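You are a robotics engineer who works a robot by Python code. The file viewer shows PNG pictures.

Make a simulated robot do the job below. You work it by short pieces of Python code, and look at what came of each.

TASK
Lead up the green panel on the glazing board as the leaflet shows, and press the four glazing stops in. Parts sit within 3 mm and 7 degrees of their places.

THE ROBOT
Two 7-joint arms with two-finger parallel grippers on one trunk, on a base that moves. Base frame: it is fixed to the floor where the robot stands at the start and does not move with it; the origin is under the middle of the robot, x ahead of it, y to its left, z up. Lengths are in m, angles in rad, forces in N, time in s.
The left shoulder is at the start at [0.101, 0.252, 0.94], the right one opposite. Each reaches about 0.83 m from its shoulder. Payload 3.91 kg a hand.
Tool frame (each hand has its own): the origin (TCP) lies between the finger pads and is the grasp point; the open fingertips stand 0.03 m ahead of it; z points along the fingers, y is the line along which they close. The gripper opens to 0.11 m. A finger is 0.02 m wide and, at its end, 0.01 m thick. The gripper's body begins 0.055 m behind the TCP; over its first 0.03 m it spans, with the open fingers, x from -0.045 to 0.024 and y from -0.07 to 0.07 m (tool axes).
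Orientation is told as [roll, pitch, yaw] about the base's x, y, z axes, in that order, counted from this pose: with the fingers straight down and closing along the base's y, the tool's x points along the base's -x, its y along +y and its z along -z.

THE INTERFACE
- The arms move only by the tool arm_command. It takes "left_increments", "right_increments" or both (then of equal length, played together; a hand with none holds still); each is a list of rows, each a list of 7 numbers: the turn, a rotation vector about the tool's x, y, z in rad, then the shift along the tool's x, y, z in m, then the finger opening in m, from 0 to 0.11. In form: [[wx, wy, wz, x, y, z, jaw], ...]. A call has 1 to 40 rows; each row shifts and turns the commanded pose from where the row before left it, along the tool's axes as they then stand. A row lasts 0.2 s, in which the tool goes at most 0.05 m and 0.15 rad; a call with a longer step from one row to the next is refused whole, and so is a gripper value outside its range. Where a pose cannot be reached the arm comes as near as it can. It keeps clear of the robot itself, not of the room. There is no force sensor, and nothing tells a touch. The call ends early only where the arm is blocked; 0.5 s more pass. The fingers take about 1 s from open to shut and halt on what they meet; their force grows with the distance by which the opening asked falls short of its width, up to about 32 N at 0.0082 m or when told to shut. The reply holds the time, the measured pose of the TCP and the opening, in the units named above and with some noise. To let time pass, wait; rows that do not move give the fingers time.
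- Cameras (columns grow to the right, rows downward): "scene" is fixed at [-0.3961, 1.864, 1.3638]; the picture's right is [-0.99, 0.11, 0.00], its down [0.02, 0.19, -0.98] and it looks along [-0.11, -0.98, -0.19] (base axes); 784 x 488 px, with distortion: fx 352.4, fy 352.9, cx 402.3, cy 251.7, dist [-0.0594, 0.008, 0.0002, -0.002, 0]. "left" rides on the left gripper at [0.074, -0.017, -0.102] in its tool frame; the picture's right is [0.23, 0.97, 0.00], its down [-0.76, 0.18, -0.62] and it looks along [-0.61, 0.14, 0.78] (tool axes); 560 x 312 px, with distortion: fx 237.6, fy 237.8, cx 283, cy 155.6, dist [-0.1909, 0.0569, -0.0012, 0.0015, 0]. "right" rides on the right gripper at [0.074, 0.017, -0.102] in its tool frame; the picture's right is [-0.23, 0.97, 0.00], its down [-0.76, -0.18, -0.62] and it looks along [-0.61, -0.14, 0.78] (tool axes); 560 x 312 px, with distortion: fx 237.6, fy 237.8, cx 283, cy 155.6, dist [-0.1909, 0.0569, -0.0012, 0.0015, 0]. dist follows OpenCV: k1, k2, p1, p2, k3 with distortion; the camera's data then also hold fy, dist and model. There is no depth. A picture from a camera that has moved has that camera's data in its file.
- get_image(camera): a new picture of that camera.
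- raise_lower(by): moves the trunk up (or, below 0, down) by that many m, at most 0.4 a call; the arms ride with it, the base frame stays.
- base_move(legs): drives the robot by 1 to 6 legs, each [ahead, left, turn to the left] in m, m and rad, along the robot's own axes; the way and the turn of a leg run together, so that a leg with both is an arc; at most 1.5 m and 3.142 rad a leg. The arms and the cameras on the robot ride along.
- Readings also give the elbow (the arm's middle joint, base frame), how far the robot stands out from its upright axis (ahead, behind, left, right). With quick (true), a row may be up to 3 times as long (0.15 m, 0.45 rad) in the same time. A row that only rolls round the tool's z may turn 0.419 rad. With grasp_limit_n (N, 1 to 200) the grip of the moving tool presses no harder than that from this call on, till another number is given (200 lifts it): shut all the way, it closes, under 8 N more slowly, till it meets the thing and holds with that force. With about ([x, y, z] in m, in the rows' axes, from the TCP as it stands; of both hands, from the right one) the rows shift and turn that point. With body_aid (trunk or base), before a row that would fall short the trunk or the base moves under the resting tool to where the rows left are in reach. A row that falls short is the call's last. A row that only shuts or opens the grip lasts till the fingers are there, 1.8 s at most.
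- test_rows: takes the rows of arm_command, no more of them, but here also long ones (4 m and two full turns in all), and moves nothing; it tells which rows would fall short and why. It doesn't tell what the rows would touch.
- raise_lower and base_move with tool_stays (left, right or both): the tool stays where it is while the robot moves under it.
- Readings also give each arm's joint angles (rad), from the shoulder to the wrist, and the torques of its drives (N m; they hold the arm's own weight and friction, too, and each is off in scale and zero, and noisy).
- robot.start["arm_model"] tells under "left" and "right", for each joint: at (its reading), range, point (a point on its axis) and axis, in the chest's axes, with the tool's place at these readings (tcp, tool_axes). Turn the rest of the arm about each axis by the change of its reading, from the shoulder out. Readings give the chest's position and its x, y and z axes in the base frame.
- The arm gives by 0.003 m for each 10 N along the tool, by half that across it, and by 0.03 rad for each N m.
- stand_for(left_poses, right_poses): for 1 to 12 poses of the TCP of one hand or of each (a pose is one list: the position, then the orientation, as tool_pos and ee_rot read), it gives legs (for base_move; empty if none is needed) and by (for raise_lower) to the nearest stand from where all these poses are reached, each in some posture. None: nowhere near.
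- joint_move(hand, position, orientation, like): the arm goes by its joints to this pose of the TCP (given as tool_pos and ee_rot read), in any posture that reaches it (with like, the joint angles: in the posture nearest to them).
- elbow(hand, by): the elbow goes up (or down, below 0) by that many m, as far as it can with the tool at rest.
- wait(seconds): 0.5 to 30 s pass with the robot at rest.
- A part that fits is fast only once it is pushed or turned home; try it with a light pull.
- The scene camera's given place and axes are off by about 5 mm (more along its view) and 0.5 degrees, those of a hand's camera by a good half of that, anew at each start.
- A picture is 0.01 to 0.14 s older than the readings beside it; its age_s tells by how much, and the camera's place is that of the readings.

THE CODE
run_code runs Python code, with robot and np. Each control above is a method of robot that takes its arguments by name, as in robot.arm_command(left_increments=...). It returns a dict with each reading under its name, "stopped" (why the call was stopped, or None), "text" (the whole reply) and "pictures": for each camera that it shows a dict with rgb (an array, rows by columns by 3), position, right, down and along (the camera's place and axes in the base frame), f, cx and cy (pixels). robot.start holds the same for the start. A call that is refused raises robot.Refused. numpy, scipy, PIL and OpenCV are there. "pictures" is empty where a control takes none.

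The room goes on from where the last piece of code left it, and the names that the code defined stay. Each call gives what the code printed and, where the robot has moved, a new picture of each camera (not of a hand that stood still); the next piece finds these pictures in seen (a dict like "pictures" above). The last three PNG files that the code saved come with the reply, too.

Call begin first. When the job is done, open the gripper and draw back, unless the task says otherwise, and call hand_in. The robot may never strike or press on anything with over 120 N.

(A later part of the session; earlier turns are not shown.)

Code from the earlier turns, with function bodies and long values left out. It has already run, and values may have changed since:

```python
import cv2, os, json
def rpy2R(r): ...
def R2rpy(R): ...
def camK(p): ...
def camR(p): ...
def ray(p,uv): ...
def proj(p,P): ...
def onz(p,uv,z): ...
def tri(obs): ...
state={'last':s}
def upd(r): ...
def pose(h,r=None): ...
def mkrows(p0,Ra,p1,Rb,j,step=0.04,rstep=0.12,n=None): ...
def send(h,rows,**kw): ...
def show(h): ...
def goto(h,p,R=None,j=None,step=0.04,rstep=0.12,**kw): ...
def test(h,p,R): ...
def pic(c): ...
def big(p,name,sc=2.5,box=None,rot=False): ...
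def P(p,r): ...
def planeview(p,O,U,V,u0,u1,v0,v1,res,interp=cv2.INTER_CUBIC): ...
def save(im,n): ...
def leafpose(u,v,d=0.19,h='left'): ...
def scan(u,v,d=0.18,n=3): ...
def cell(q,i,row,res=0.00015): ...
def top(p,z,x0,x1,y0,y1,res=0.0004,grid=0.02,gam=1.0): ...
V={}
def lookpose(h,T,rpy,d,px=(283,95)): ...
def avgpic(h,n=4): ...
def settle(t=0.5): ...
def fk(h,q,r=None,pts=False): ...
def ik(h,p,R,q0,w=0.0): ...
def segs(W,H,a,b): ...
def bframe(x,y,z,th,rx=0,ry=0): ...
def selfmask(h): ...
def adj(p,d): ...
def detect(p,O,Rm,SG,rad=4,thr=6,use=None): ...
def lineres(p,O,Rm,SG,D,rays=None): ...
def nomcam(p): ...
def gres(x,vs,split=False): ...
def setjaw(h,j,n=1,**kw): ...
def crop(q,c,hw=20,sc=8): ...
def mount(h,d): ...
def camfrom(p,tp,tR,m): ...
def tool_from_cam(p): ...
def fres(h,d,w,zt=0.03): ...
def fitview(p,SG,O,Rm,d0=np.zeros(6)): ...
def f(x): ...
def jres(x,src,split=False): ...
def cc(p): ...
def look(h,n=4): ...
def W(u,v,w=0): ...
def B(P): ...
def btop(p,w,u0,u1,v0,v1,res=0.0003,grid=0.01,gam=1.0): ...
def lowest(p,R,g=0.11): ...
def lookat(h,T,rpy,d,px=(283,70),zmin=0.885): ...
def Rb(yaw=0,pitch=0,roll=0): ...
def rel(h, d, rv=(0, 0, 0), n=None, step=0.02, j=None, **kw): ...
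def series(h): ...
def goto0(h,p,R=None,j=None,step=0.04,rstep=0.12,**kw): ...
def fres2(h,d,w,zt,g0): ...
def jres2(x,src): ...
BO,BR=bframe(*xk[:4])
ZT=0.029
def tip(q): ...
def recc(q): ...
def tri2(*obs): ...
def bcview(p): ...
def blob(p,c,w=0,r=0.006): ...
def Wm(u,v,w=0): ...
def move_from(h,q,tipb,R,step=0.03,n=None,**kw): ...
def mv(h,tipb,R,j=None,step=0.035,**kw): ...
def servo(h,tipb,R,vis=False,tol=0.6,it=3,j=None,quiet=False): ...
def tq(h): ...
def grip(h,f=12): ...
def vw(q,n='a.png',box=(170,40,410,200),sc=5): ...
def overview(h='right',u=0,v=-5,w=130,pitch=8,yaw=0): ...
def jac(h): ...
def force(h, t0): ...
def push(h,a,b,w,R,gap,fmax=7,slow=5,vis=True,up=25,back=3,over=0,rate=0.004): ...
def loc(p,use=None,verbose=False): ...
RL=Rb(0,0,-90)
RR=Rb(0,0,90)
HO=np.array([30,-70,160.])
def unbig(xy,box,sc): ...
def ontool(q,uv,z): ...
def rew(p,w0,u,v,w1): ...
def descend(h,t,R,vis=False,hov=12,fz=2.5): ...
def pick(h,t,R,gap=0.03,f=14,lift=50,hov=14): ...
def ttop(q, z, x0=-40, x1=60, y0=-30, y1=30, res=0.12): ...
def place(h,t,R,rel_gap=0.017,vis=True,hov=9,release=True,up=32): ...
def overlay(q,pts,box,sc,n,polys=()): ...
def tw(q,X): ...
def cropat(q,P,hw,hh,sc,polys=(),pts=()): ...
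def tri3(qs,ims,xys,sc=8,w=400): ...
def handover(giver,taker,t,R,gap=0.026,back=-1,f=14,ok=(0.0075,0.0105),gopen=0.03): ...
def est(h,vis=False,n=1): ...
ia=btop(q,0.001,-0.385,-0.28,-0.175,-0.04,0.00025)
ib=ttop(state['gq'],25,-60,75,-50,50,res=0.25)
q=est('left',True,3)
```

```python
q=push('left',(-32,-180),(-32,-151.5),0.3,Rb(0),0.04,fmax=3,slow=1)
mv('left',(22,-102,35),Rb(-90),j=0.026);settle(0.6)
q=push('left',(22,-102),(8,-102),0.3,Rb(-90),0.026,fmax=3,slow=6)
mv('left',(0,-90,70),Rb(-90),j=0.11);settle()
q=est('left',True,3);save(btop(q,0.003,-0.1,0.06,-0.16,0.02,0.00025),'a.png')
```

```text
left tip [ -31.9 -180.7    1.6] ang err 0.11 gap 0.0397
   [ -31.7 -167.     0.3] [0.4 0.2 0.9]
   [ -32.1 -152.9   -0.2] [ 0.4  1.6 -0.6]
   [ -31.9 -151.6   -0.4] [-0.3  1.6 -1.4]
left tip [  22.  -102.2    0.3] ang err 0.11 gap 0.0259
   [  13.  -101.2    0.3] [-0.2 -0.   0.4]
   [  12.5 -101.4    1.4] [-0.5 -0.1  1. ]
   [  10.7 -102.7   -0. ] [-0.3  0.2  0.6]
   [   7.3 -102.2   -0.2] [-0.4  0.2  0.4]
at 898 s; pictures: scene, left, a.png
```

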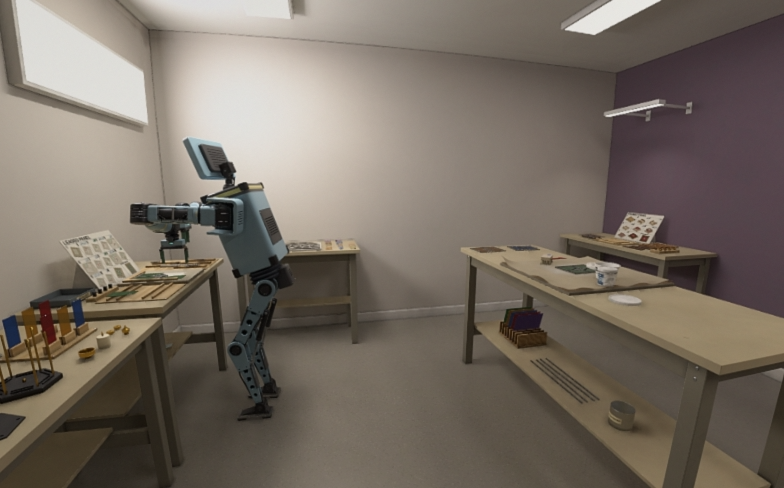

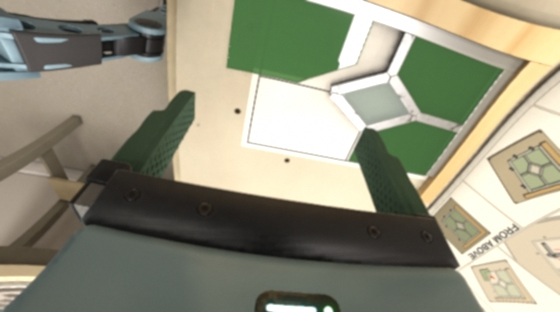

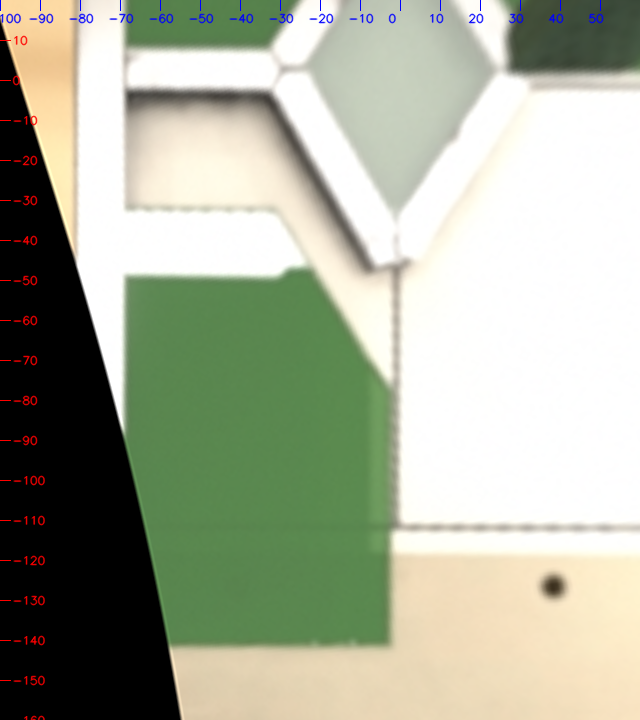

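```python
mv('left',(-36,-158,40),Rb(0),j=0.036);settle(0.6)
q=push('left',(-36,-157),(-36,-118.6),0.3,Rb(0),0.036,fmax=4,slow=9)
mv('left',(-10,-80,80),Rb(0),j=0.11)
USE=[];HUSE=[0,1,2,3]
q=overview('left',0,-50,110,pitch=10)
save(btop(q,0.007,-0.1,0.10,-0.14,0.06,0.0002),'a.png')
```

```text
left tip [ -35.8 -158.3    0.8] ang err 0.10 gap 0.0362
   [ -36.3 -142.3   -0.3] [-0.6  0.4  1.7]
   [ -36.9 -127.7    1.2] [-0.1 -0.1  1.9]
   [ -34.3 -126.6   -0.7] [0.4 0.2 1.1]
   [ -36.7 -124.6    1.4] [-0.7  0.2  2.8]
   [ -36.5 -123.     0.5] [-0.5 -0.2  2.5]
   [ -36.  -122.5   -0.1] [ 0.4  0.8 -1.3]
   [ -35.3 -120.5   -0.2] [0.2 0.4 0.8]
   [ -36.7 -118.6    0.9] [-1.1  1.9  2.2]
loc n 0 holes 3 res 0.053 shift mm [-0.43 -0.19 -0.44]
at 916 s; pictures: scene, left, a.png
```

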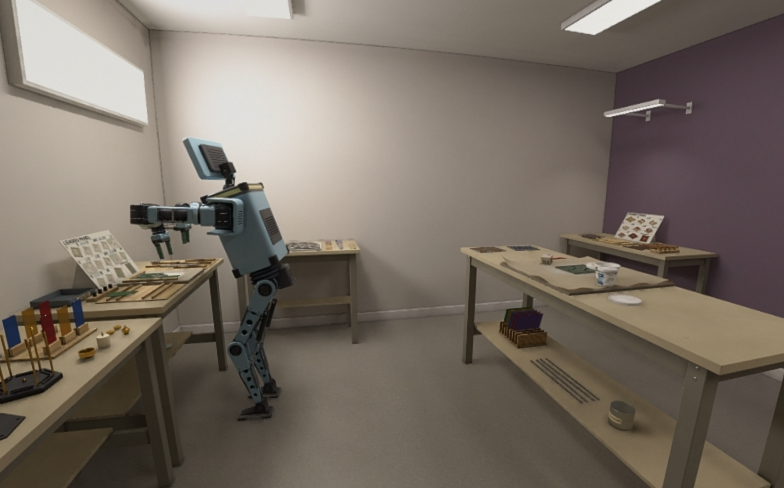

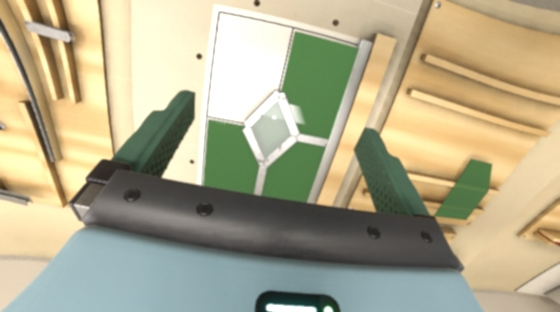

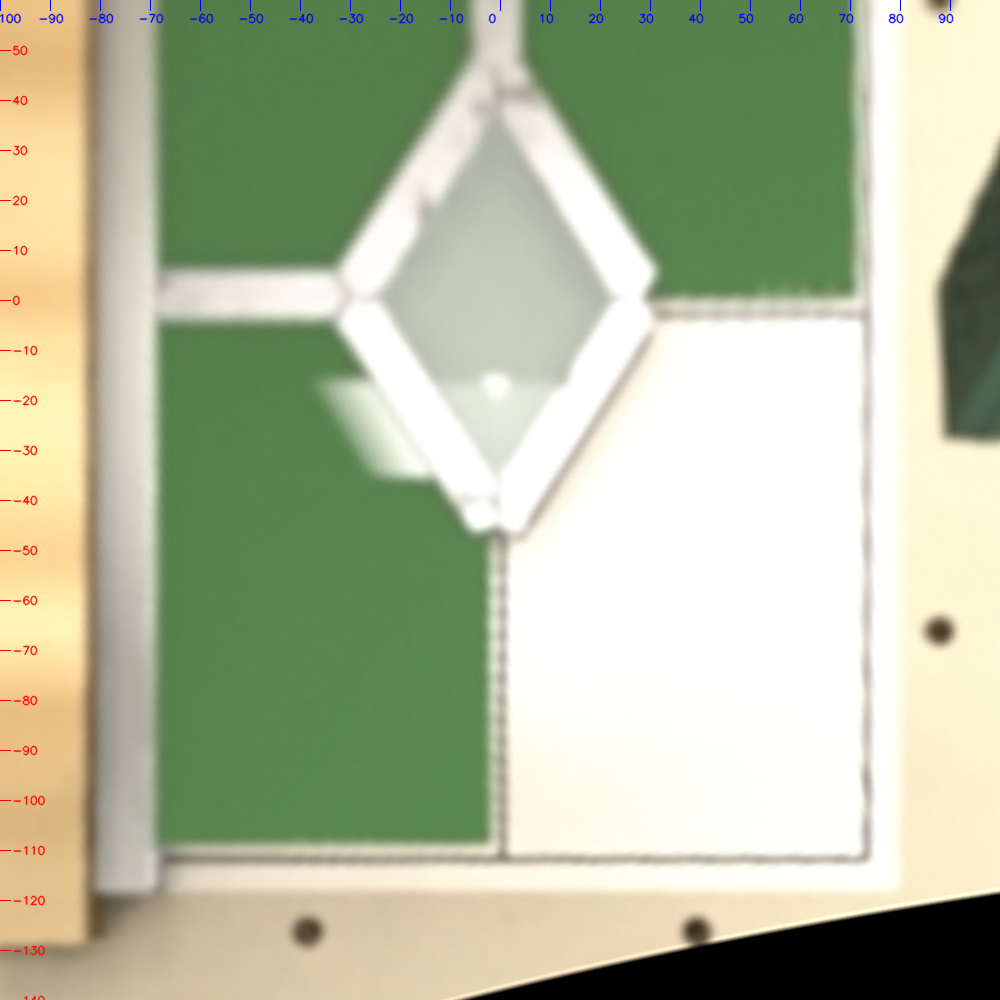

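```python
mv('left',(-260,-40,150),Rb(0))
mv('right',(369,53,40),Rb(16.6),j=0.04);settle();show('right')
q=look('right');save(btop(q,-0.005,0.335,0.415,0.005,0.1,0.00013),'a.png')
```

```text
right [ 0.8255 -0.5151  0.9281] [ 0.   0.1 23. ] gap 0.0397 q [1.536, 0.712, -1.239, 1.302, -1.854, 1.588, -2.998]
at 920 s; pictures: scene, right, left, a.png
```

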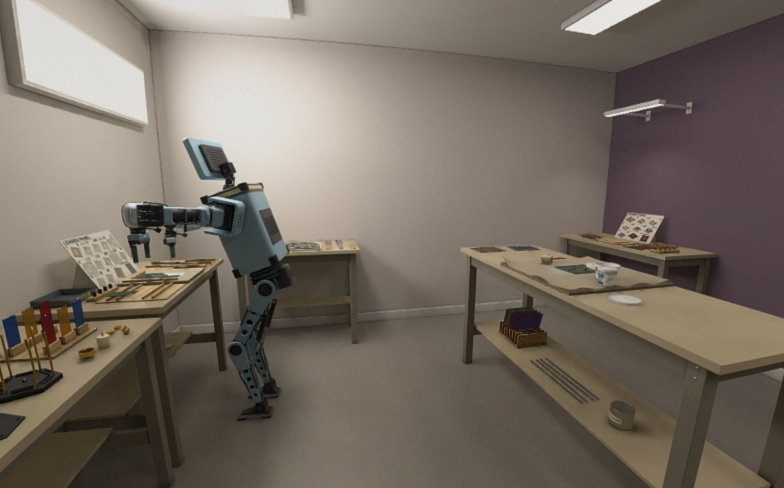

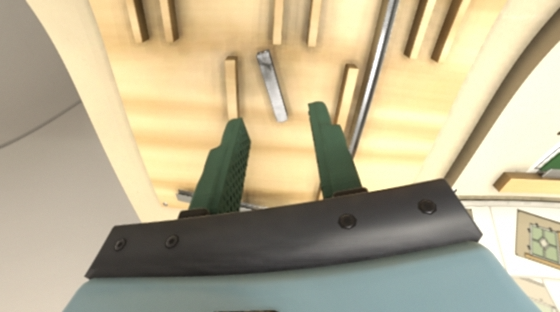

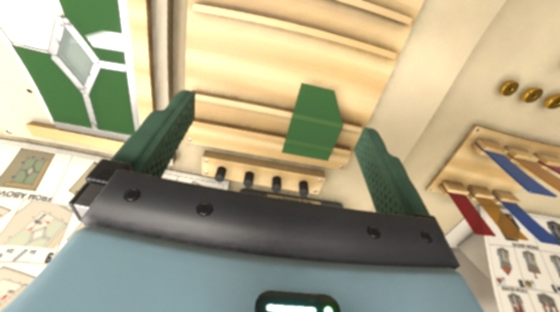

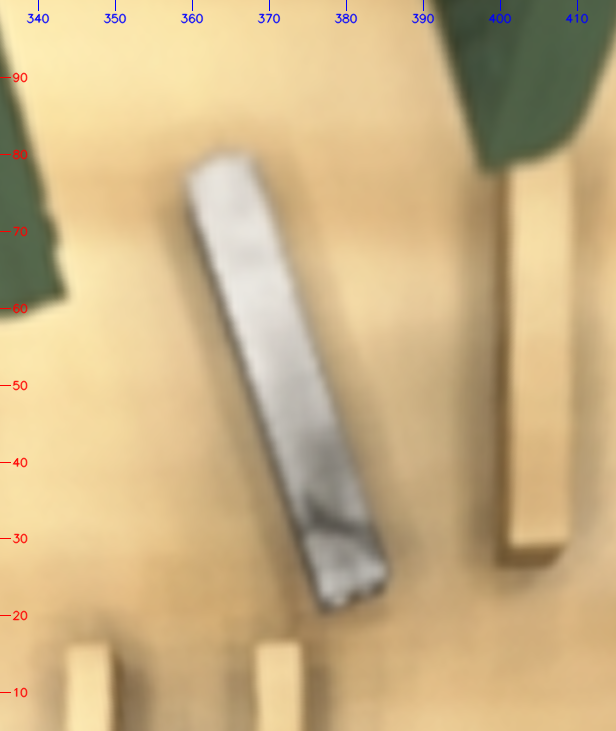

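```python
mv('right',(372,52,45),Rb(-75),j=0.019);mv('right',(372,52,40),Rb(-162.6))
pick('right',(372.1,51.8,-12),Rb(-162.6),gap=0.019)
mv('right',(150,-50,50),Rb(-180));mv('right',(23,-79,25),Rb(-180))
q=servo('right',(23,-79,10),Rb(-180),vis=True)
save(np.hstack([ttop(state['gq'],22,-40,45,res=0.15),ttop(look('right'),22,-40,45,res=0.15)]),'a.png')
```

```text
down at [372.6  51.4 -12.7] F [ 0.  -0.3 -2.9]
gap 0.0091
gripped at [371.8  51.1 -12. ]
gap 0.0091
right tip [ 23.9 -79.5   8.9] ang err 0.30 gap 0.0091
at 938 s; pictures: scene, right, a.png
```

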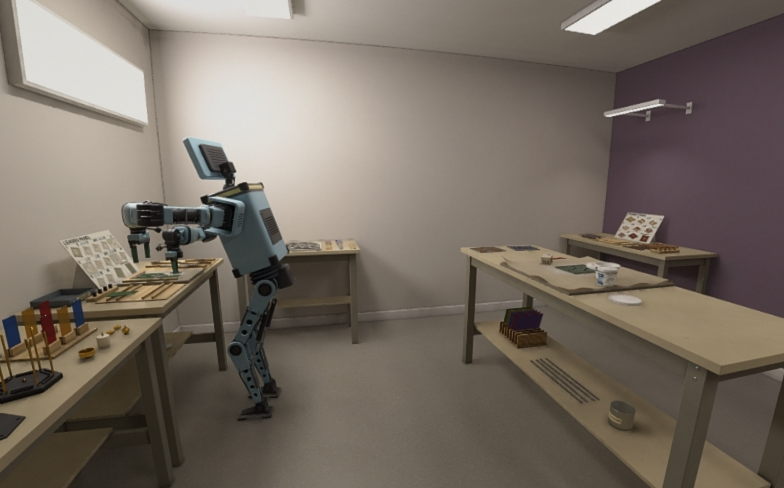

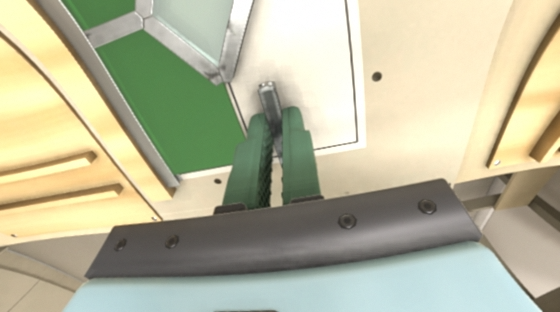

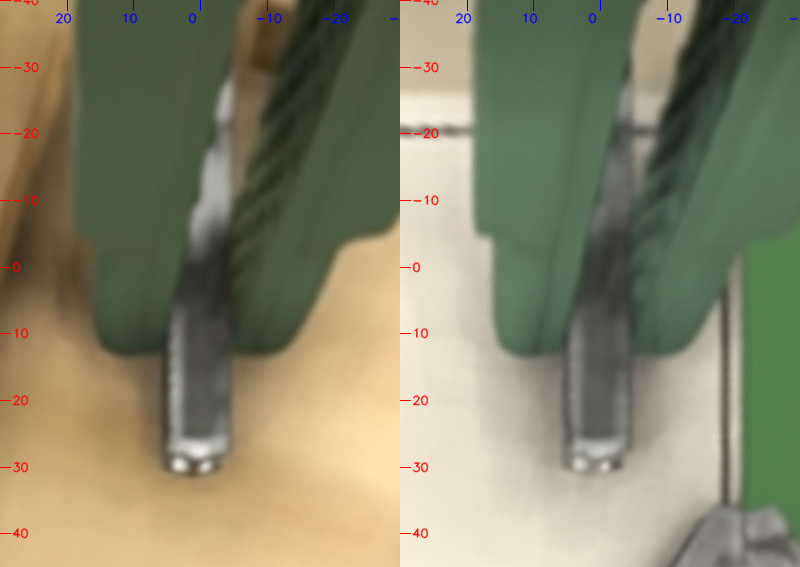

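```python
place('right',(23,-78.6,0.2),Rb(-180))
mv('right',(43,-79,40),Rb(-90),j=0.022);settle(0.5)
q=push('right',(43,-79),(13.3,-79),0.4,Rb(-90),0.022,fmax=2.5,slow=6)
ia=btop(q,0.007,-0.03,0.04,-0.125,-0.03,0.00014)
mv('right',(10,-124,35),Rb(0),j=0.0);settle(0.5)
q=push('right',(10,-124),(10,-114.3),0.6,Rb(0),0.0,fmax=2.0,slow=6)
q=overview('right',5,-55,55)
save(np.hstack([ia,btop(q,0.007,-0.03,0.04,-0.125,-0.03,0.00014)]),'a.png')
```

```text
right tip [ 22.9 -78.3   9.8] ang err 0.53 gap 0.0091
[ 21.8 -79.3   2. ] [0.1 0.4 0.5]
[ 24.2 -78.3   1.1] [-0.6  0.2  1.1]
[ 22.8 -78.5   0.4] [-0.3  0.4  0.6]
right tip [ 42.3 -78.4   0.6] ang err 0.05 gap 0.0221
   [ 27.7 -78.9   0.7] [ 0.3 -0.   0.4]
   [ 19.  -79.3  -0.1] [ 0.  -0.6  1. ]
   [ 16.9 -79.    0.9] [ 0.5 -0.2  1.1]
   [ 15.7 -78.6  -0.1] [0.2 0.  0.2]
   [ 14.3 -78.9   0.5] [-0.1 -0.6  0.9]
   [ 14.5 -79.1   0.5] [ 0.5 -0.8  0.8]
   [ 13.7 -79.    0.2] [-1.7  0.4  0. ]
   [ 13.6 -78.9   0.5] [-3.8 -0.9 -0.4]
right tip [   9.3 -123.9    0.5] ang err 0.43 gap 0.0
   [  10.4 -121.6    0.5] [ 0.2 -0.1  0.7]
   [  10.  -119.7    0.4] [ 0.3 -0.1  0.8]
   [  10.  -118.1    0.6] [ 0.3 -0.2  0.7]
   [   8.9 -116.8    0.6] [ 0.5 -0.   0.8]
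   [  10.4 -115.2    0.7] [0.2 0.1 0.7]
   [  10.7 -114.1    0.7] [0.2 0.2 0.6]
loc n 0 holes 2 res 0.043 shift mm [0.01 0.41 0.58]
at 971 s; pictures: scene, right, a.png
```

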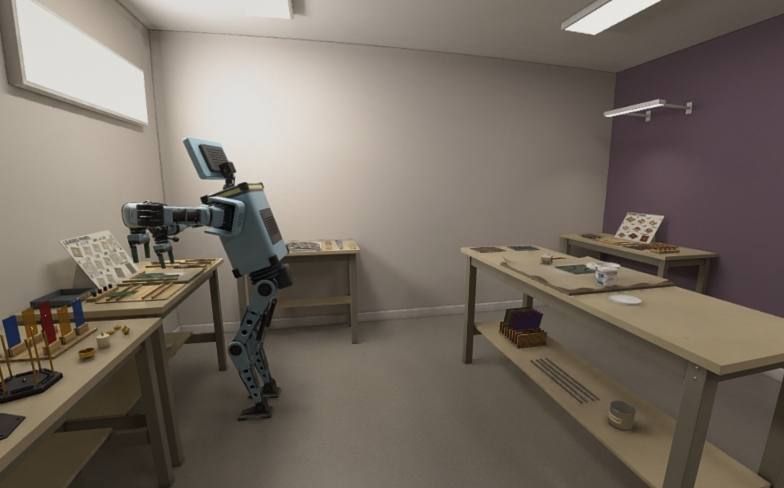

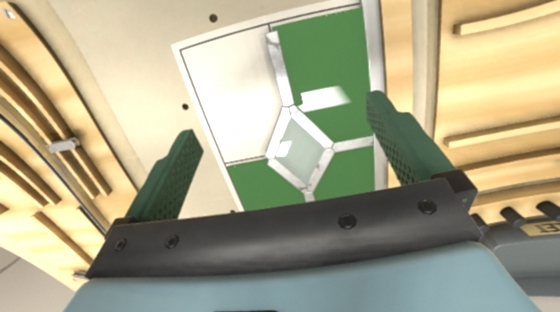

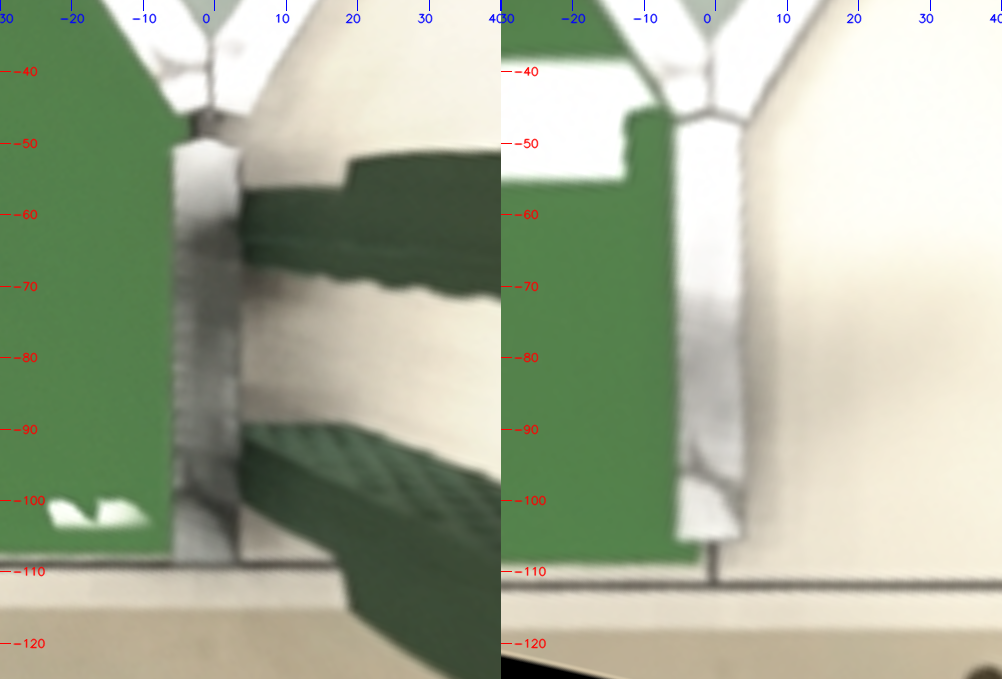

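```python
mv('right',(200,-60,60),Rb(-60),j=0.022)
mv('right',(249.7,-62.5,40),Rb(-92));settle()
q=look('right');ia=btop(q,0.007,0.215,0.29,-0.09,-0.035,0.00015)
pick('right',(249.7,-62.5,-0.3),Rb(-92),gap=0.022)
mv('right',(120,-30,45),Rb(-90));mv('right',(54,-23,25),Rb(-90))
q=servo('right',(54,-23,10),Rb(-90),vis=True)
ib=np.hstack([ttop(state['gq'],22,-27,28,res=0.15),ttop(look('right'),22,-27,28,res=0.15)])
save(np.hstack([ia[:366],ib[:366]]),'a.png')
```

```text
down at [249.3 -62.9  -0.6] F [-0.2 -0.3  1. ]
gap 0.0095
gripped at [249.4 -62.7  -0.7]
gap 0.0095
right tip [ 54.4 -23.3  10. ] ang err 0.33 gap 0.0095
at 987 s; pictures: scene, right, a.png
```

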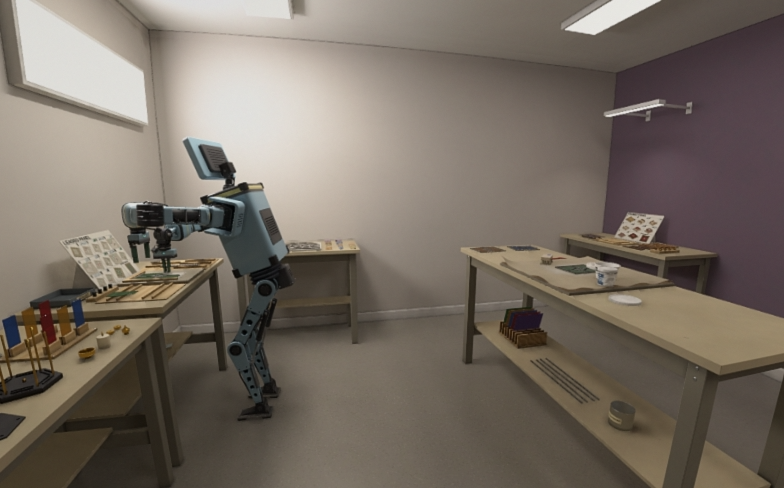

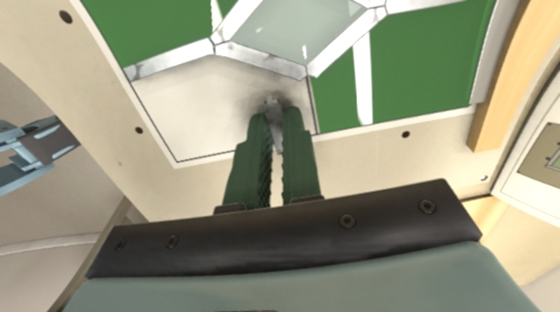

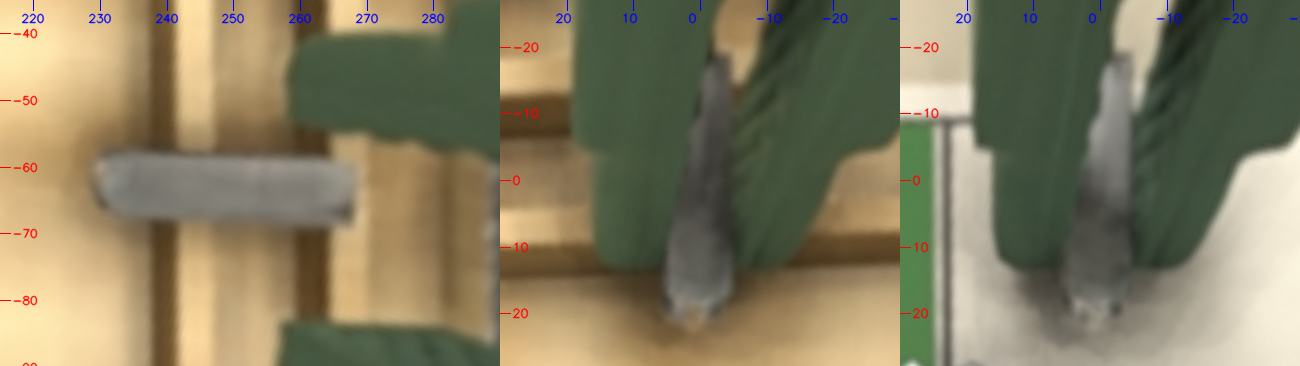

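```python
place('right',(53.5,-22.5,0.2),Rb(-90))
mv('right',(54,-43,40),Rb(0),j=0.006);settle(0.5)
q=push('right',(54,-42),(54,-13),0.4,Rb(0),0.006,fmax=2.5,slow=6)
mv('right',(90,-10,35),Rb(-90),j=0.0);settle(0.5)
q=est('right',True,3);ia=btop(q,0.007,0.01,0.1,-0.035,0.035,0.00014)
q=push('right',(89,-10.3),(78,-10.3),0.6,Rb(-90),0.0,fmax=2.0,slow=6)
mv('right',(60,-20,60),Rb(-40))
q=overview('right',45,5,55)
save(np.hstack([ia,btop(q,0.007,0.01,0.1,-0.035,0.035,0.00014)]),'a.png')
```

```text
right tip [ 53.7 -22.    8.9] ang err 0.36 gap 0.0095
[ 53.3 -22.8   3.4] [ 0.2 -0.   0.3]
[ 53.5 -22.6   1.5] [-0.2  0.4 -0.9]
[ 53.4 -22.4   0.6] [-0.2  0.3 -1.1]
[ 53.5 -22.4   0.4] [ 0.2 -0.2  0.7]
right tip [ 53.1 -41.8  -0.3] ang err 0.32 gap 0.0069
   [ 53.7 -27.    0.6] [0.3 0.2 1.4]
   [ 55.2 -18.5  -0.2] [0.5 0.7 0.1]
   [ 54.3 -17.4   0.8] [0.9 0.1 1.8]
   [ 53.5 -15.8   1.3] [0.7 0.4 1.6]
   [ 53.4 -14.8   0.6] [0.5 0.5 1.1]
   [ 54.1 -13.3  -0.1] [ 0.7  2.8 -1.1]
right tip [ 89.4 -10.7   1. ] ang err 0.24 gap 0.0
   [ 85.  -10.4   0.3] [0.3 0.4 0.2]
   [ 83.7 -11.3   0.3] [0.4 0.4 0.2]
   [81.6 -8.8  0.5] [0.  0.2 0.4]
   [ 79.7 -10.8   1.2] [ 0.1  0.3 -0.7]
   [ 79.  -10.6   0.1] [-0.6  0.5 -1.1]
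   [ 77.8 -10.4   1.1] [-0.1  0.5 -0. ]
loc n 0 holes 2 res 0.032 shift mm [-0.39  0.09 -0.48]
at 1021 s; pictures: scene, right, a.png
```

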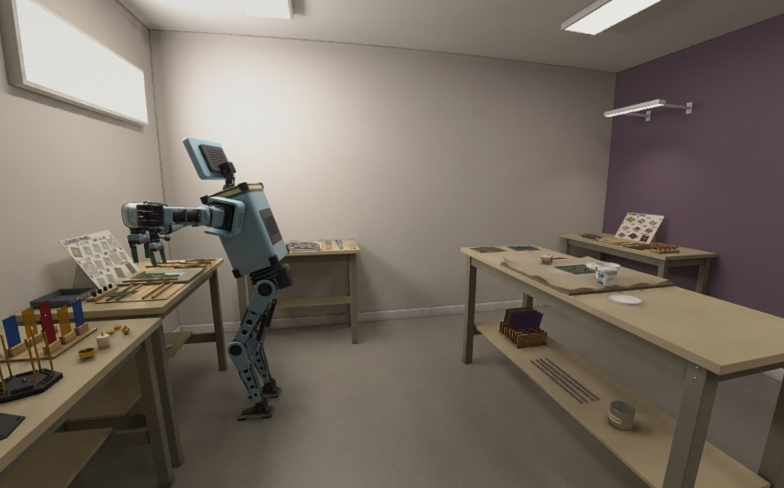

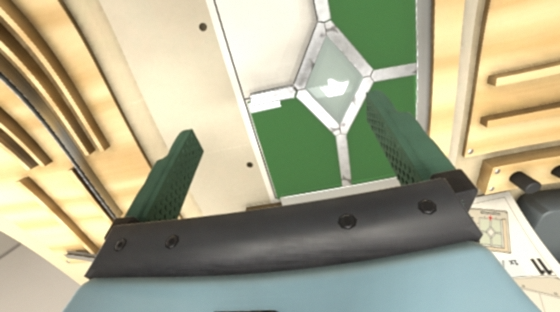

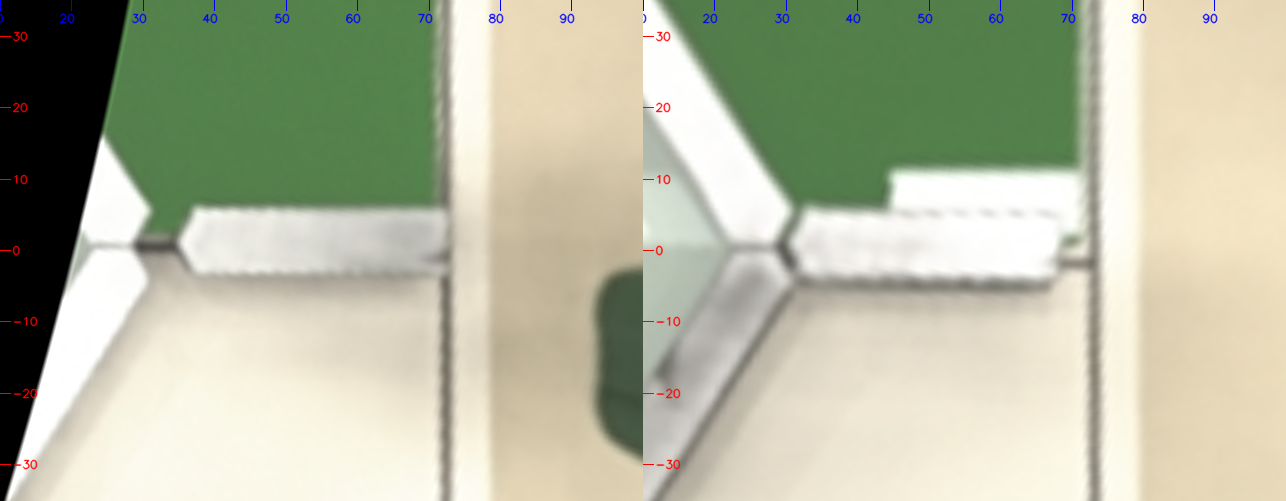

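```python
mv('right',(230,-60,150),Rb(0),j=0.095)
mv('left',(-325,35,60),Rb(0),j=0.09);settle()
q=look('left');ia=btop(q,0.001,-0.38,-0.27,-0.03,0.105,0.00025)
pick('left',(-324.7,45,-5),Rb(0),gap=0.09,f=12,lift=60)
ib=ttop(state['gq'],23,-60,75,-50,50,res=0.25)
save(np.hstack([ia[:540],ib[:540]]),'a.png')
mv('left',(-150,-60,150),Rb(0),step=0.03)
mv('left',HO,RL,step=0.025);ql=servo('left',HO,RL)
mv('right',HO+[80,25,0],RR,j=0.095);qr=servo('right',HO+[15,25,0],RR)
ql=look('left');qr=look('right')
save(np.hstack([ttop(ql,23,-60,75,-50,50,res=0.2),ttop(qr,29+15+4,-35,100,-50,50,res=0.2)]),'b.png');print(tip(ql),tip(qr))
```

```text
down at [-324.8   44.8   -4.6] F [-0.6 -0.2  0.4]
gap 0.072
gripped at [-324.8   44.7   -4.5]
gap 0.072
left tip [ 29.7 -69.9 159.7] ang err 0.23 gap 0.072
right tip [ 44.7 -44.9 160.4] ang err 0.34 gap 0.0953
[ 28.9947 -70.6024 159.7977] [ 44.7408 -44.9037 160.3767]
at 1047 s; pictures: scene, right, left, a.png, b.png
```

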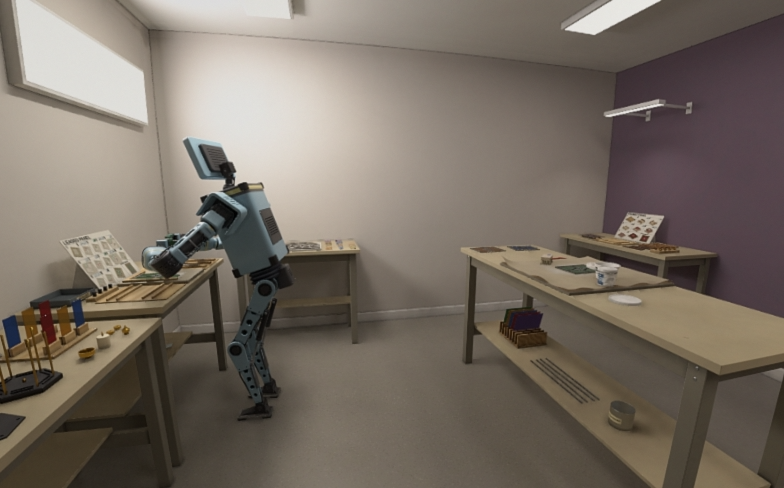

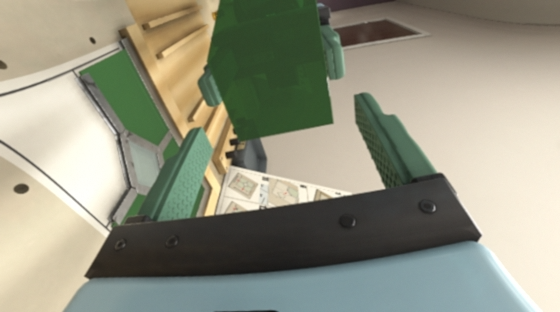

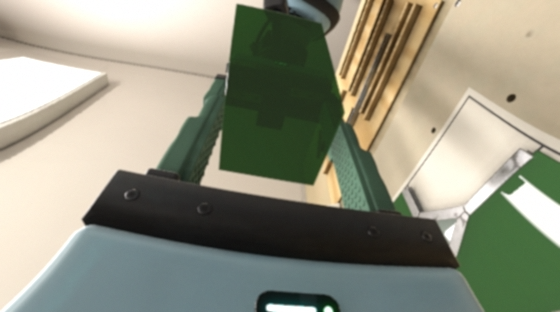

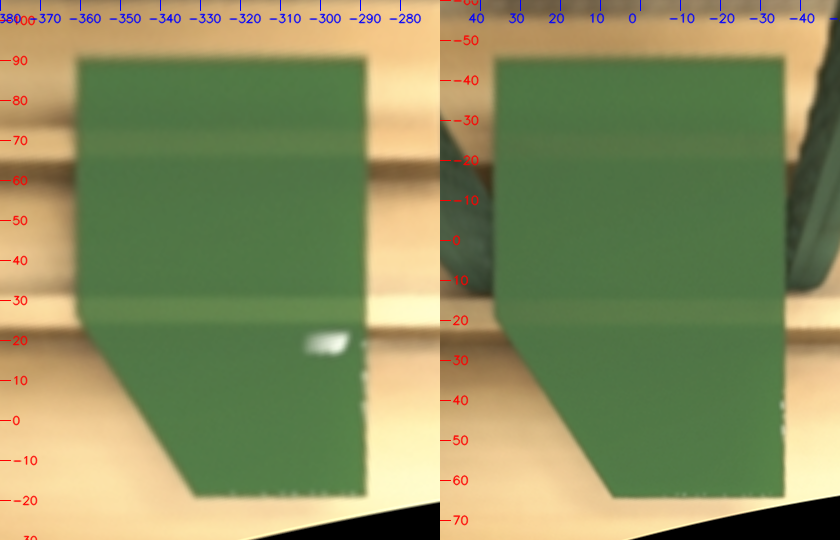

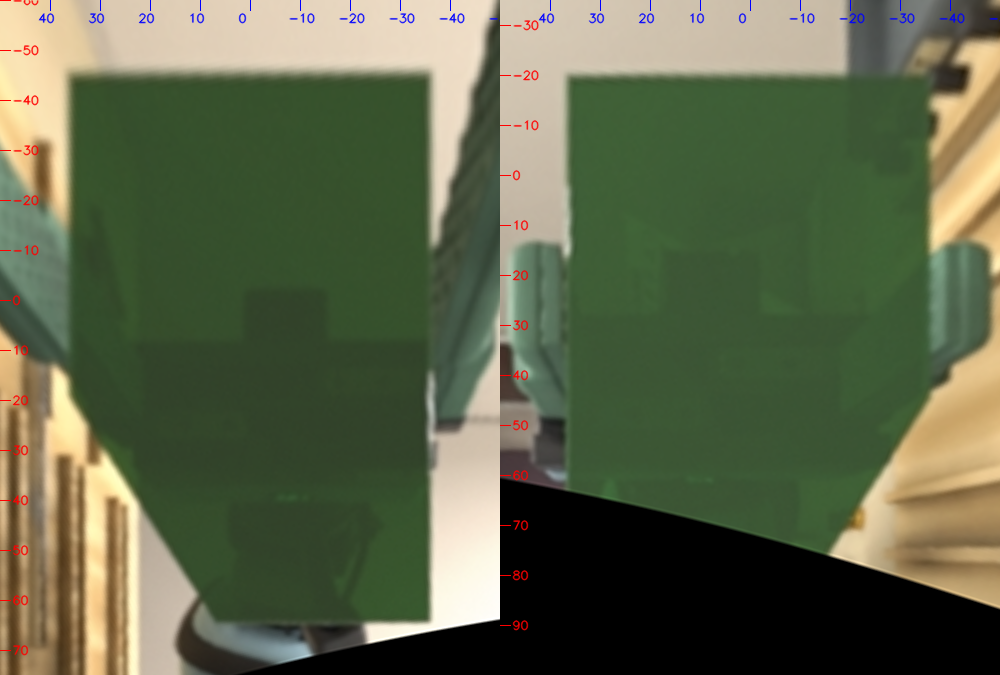

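```python
ok=handover('left','right',(21.3,-45,160.4),RR,gap=0.09,f=12,ok=(0.069,0.074),gopen=0.095)
if ok:
    mv('left',(-260,-40,170),Rb(0),j=0.11)
    mv('right',(70,-70,120),Rb(0),step=0.02)
    mv('right',(70,-80,90),Rb(-90),rstep=0.1) if False else mv('right',(70,-80,90),Rb(-90))
    mv('right',(60,-101,50),Rb(-180))
    q=servo('right',(58.5,-101.5,16),Rb(-180),vis=True)
    q=est('right',True,3)
    save(np.hstack([ttop(q,24.5,-35,85,-50,50,res=0.25),btop(q,0.020,-0.02,0.12,-0.135,-0.015,0.00025)[:480]]),'a.png')
```

```text
right tip [ 21.1 -44.7 160.3] ang err 0.29 gap 0.0906
gap 0.0718
F [-0.8  0.4  2.3]
gap after 0.0718
right tip [  57.4 -102.3   17.5] ang err 0.23 gap 0.0718
at 1071 s; pictures: scene, right, left, a.png
```

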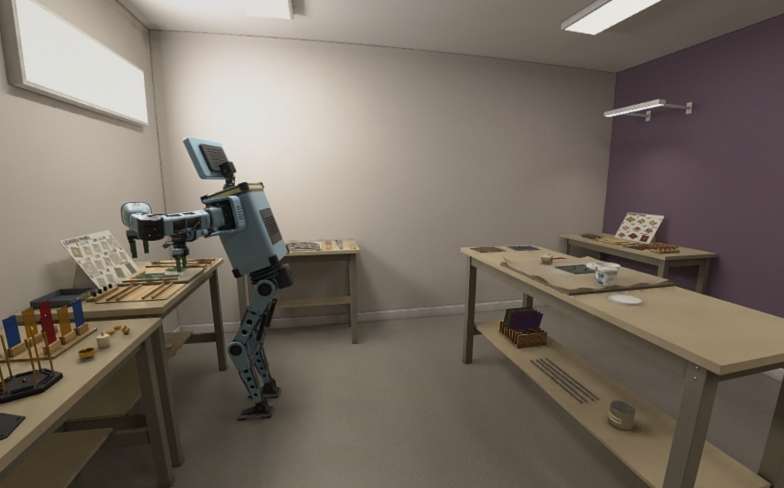

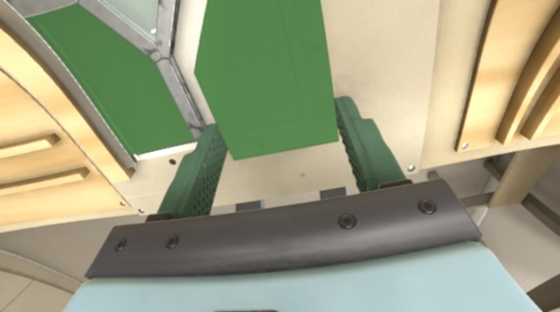

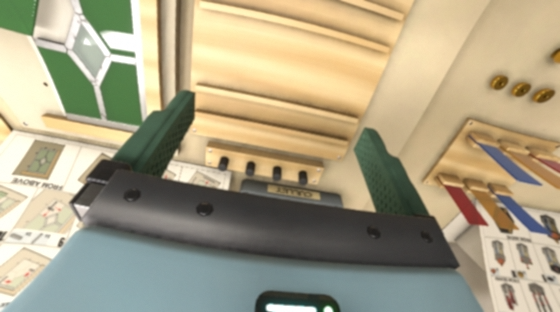

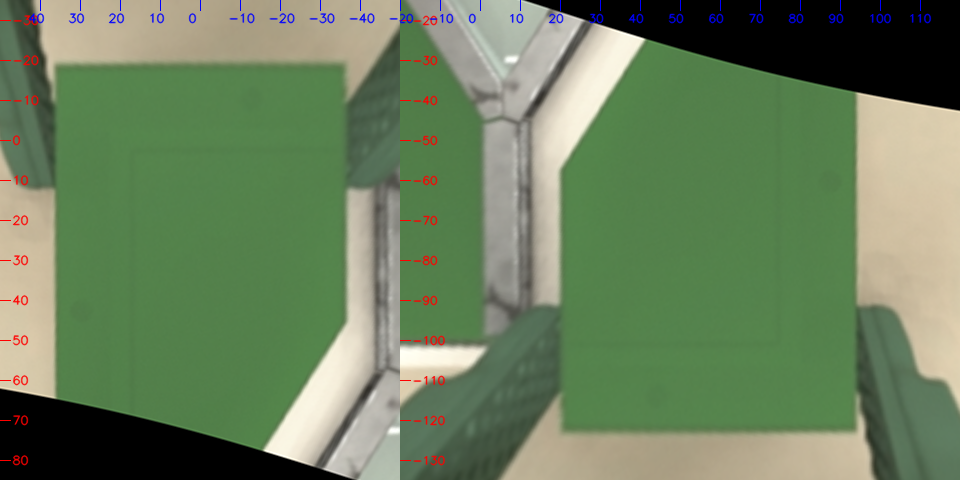

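```python
HUSE=[0,3]
place('right',(59,-101.5,0.1),Rb(-180),rel_gap=0.078,hov=12)
mv('right',(112,-72,40),Rb(-90),j=0.06);settle(0.5)
q=push('right',(111,-73),(82.6,-73),0.3,Rb(-90),0.06,fmax=3,slow=9)
mv('right',(60,-80,60),Rb(-40))
q=overview('right',40,-60,70)
save(btop(q,0.004,-0.03,0.11,-0.135,0.025,0.0002),'a.png')
```

```text
right tip [  60.2 -100.8   10.5] ang err 0.32 gap 0.0718
[  59.9 -101.8    4.6] [ 0.1  0.5 -0. ]
[  57.9 -101.8    3. ] [-0.6  0.7 -1.1]
[  59.  -101.7    1.4] [-0.5  0.5 -0.1]
[  60.  -100.5    0.1] [-0.5  0.5 -0.8]
right tip [110.8 -72.4   0.3] ang err 0.29 gap 0.0599
   [ 94.9 -73.3   0.2] [-0.2 -0.4 -0. ]
   [ 91.9 -72.6   0. ] [ 0.  -0.2  1. ]
   [ 90.5 -72.3  -0.2] [ 0.2 -0.1  0.6]
   [ 89.  -73.9   1.2] [ 0.1 -0.4  0.7]
   [ 87.1 -72.3  -0.1] [ 0.5 -0.4  1. ]
   [ 86.2 -73.    0.6] [ 0.2 -0.7  1.9]
   [ 85.2 -72.6   0.2] [-0.2 -0.1 -0.7]
   [ 83.9 -73.5   0.1] [ 0.3 -0.4  0.7]
   [ 82.4 -73.7   1.5] [-0.5 -0.5  0.8]
at 1095 s; pictures: scene, right, a.png
```

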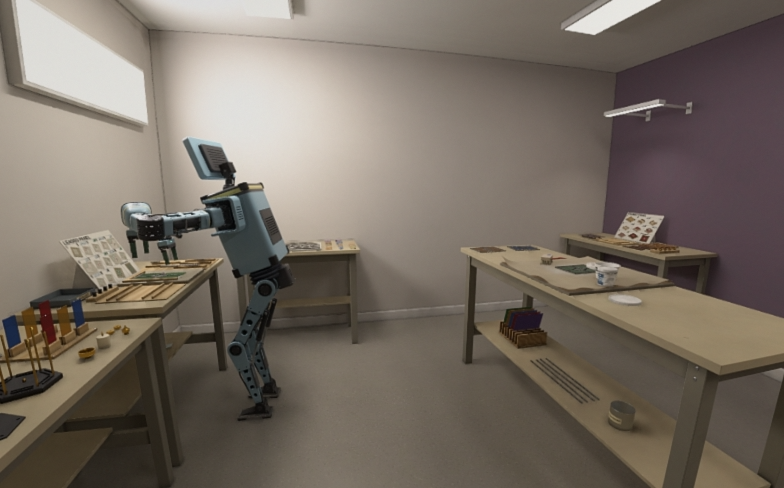

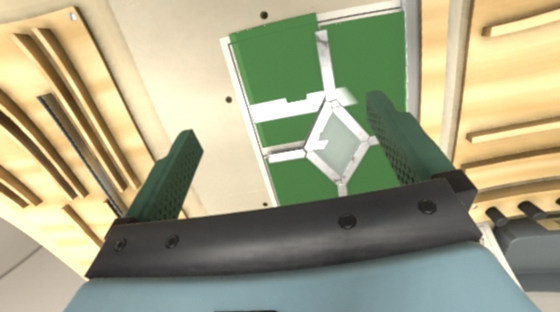

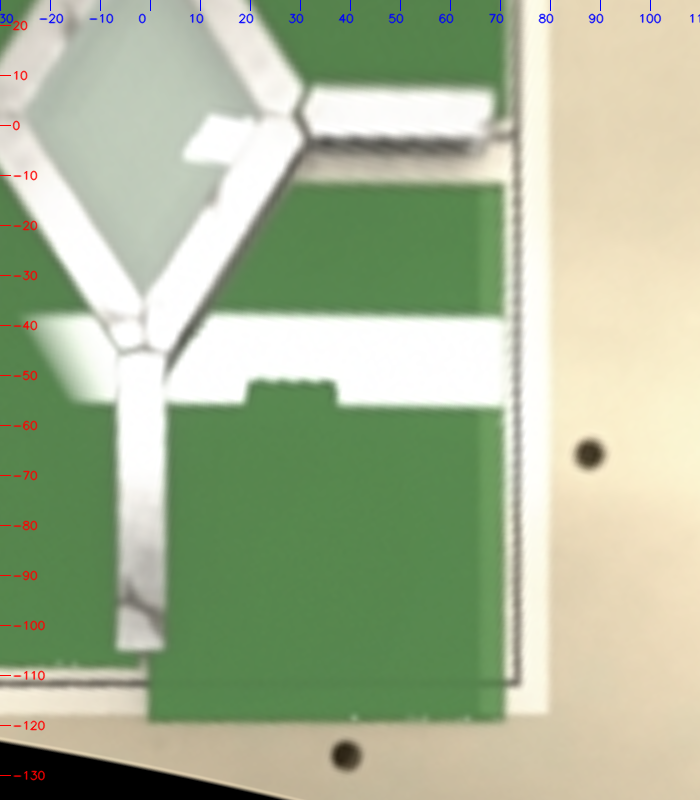

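```python
HUSE=[0,1,2,3]
mv('right',(37,-137,40),Rb(0),j=0.04);settle(0.8)
q=push('right',(37,-136),(37,-119),0.3,Rb(0),0.04,fmax=3,slow=9)
mv('right',(20,-60,80),Rb(0),j=0.11)
q=overview('right',0,-45,130,pitch=10)
save(btop(q,0.005,-0.1,0.10,-0.14,0.13,0.00025),'a.png')
```

```text
right tip [  36.8 -135.6    0.4] ang err 0.15 gap 0.0402
   [  37.4 -127.2    1.1] [0.  0.2 0.2]
   [  36.7 -126.4    0.8] [-0.  0.  0.]
   [  37.5 -125.3   -0.1] [ 0.5  1.6 -3. ]
   [  37.1 -123.7   -0.1] [-0.8  2.4 -2.9]
   [  36.6 -121.3   -0.2] [-0.2  0.8 -0.5]
   [  36.9 -120.    -0.1] [0.1 0.  0.6]
   [  37.2 -118.9   -0.2] [0.1 0.3 0.5]
loc n 0 holes 3 res 0.055 shift mm [ 0.85 -0.39  0.47]
at 1108 s; pictures: scene, right, a.png
```

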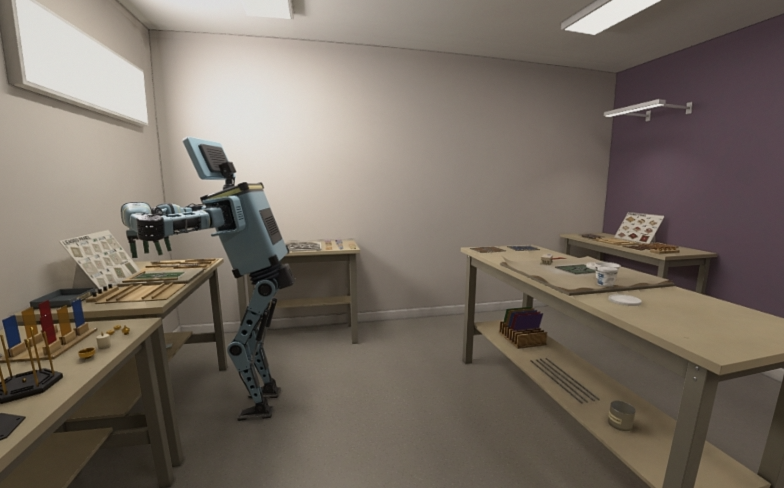

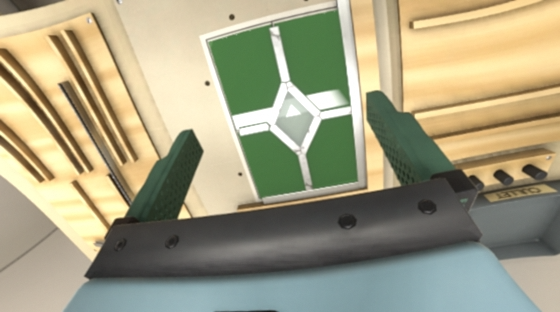

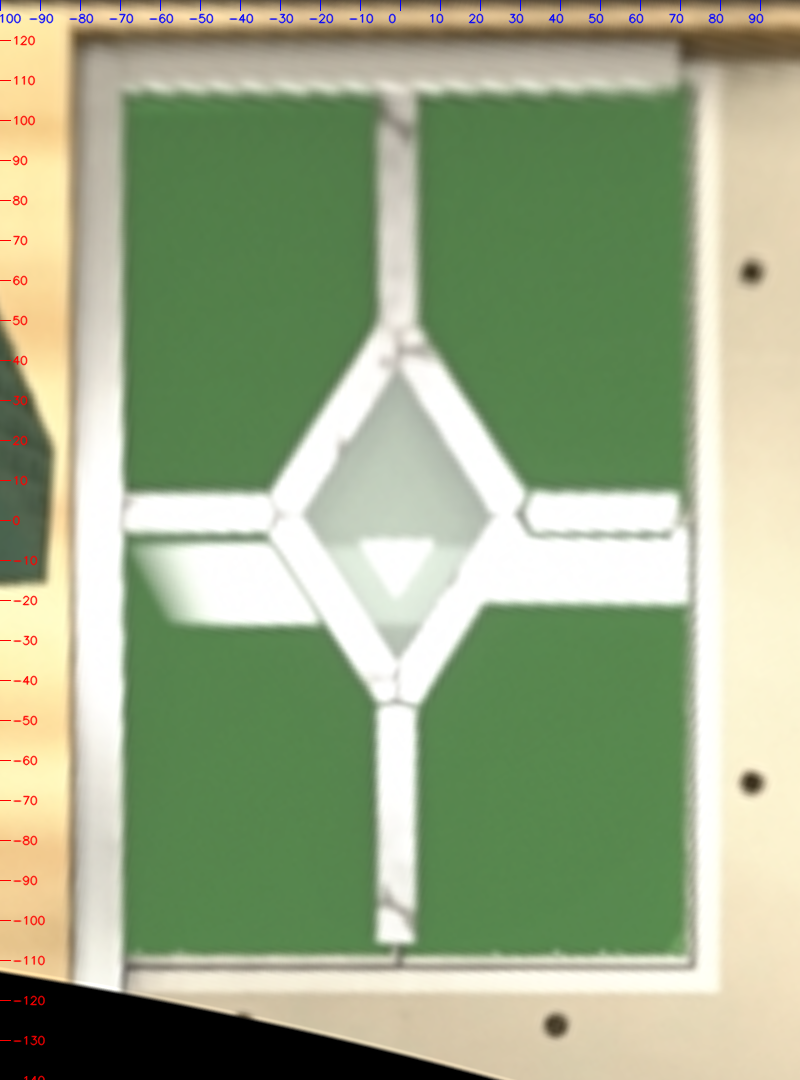

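```python
RA=Rb(-90,9.5);print(RA[:,2]@BR)
mv('right',(300,60,90),Rb(-60),j=0.04)
print(test('right',Wm(411,183.7,45)-RA[:,2]*ZT,RA))
mv('right',(416,183.7,35),RA);settle();show('right')
q=look('right');V['a1']=q
# view in the lead's own top plane
O=Wm(411.5,183.7,6.7);U=BR@np.array([np.cos(np.radians(9.55)),0,-np.sin(np.radians(9.55))])
im=planeview(q,O,U,BR[:,1],-0.08,0.08,-0.03,0.03,0.00015).copy()
cv2.rectangle(im,(int((80-68.75)/.15),int(24/.15)),(int((80+68.75)/.15),int(36/.15)),(255,0,0),1)
save(im,'a.png')
```

```text
[-0.165   0.     -0.9863]
right hand would fall short: row 4, 5 (row 4: the arm is stretched; short by 0.013 m and 0.035 rad; no clear posture reaches the last pose from here; it does with the base 0.1 m ahead and 0.0 to the left; with body_aid the robot looks for a place from which the rows are in reach)
['right hand out of reach, approached as far as the arm can: row 5 (row 5: the arm is stretched; short by 0.024 m and 0.07 rad)']
right [ 0.9173 -0.5222  0.9376] [  0.5   6.2 -74.4] gap 0.0401 q [1.74, 0.236, -1.365, 0.201, -1.662, 1.487, -1.888]
at 1113 s; pictures: scene, right, a.png
```

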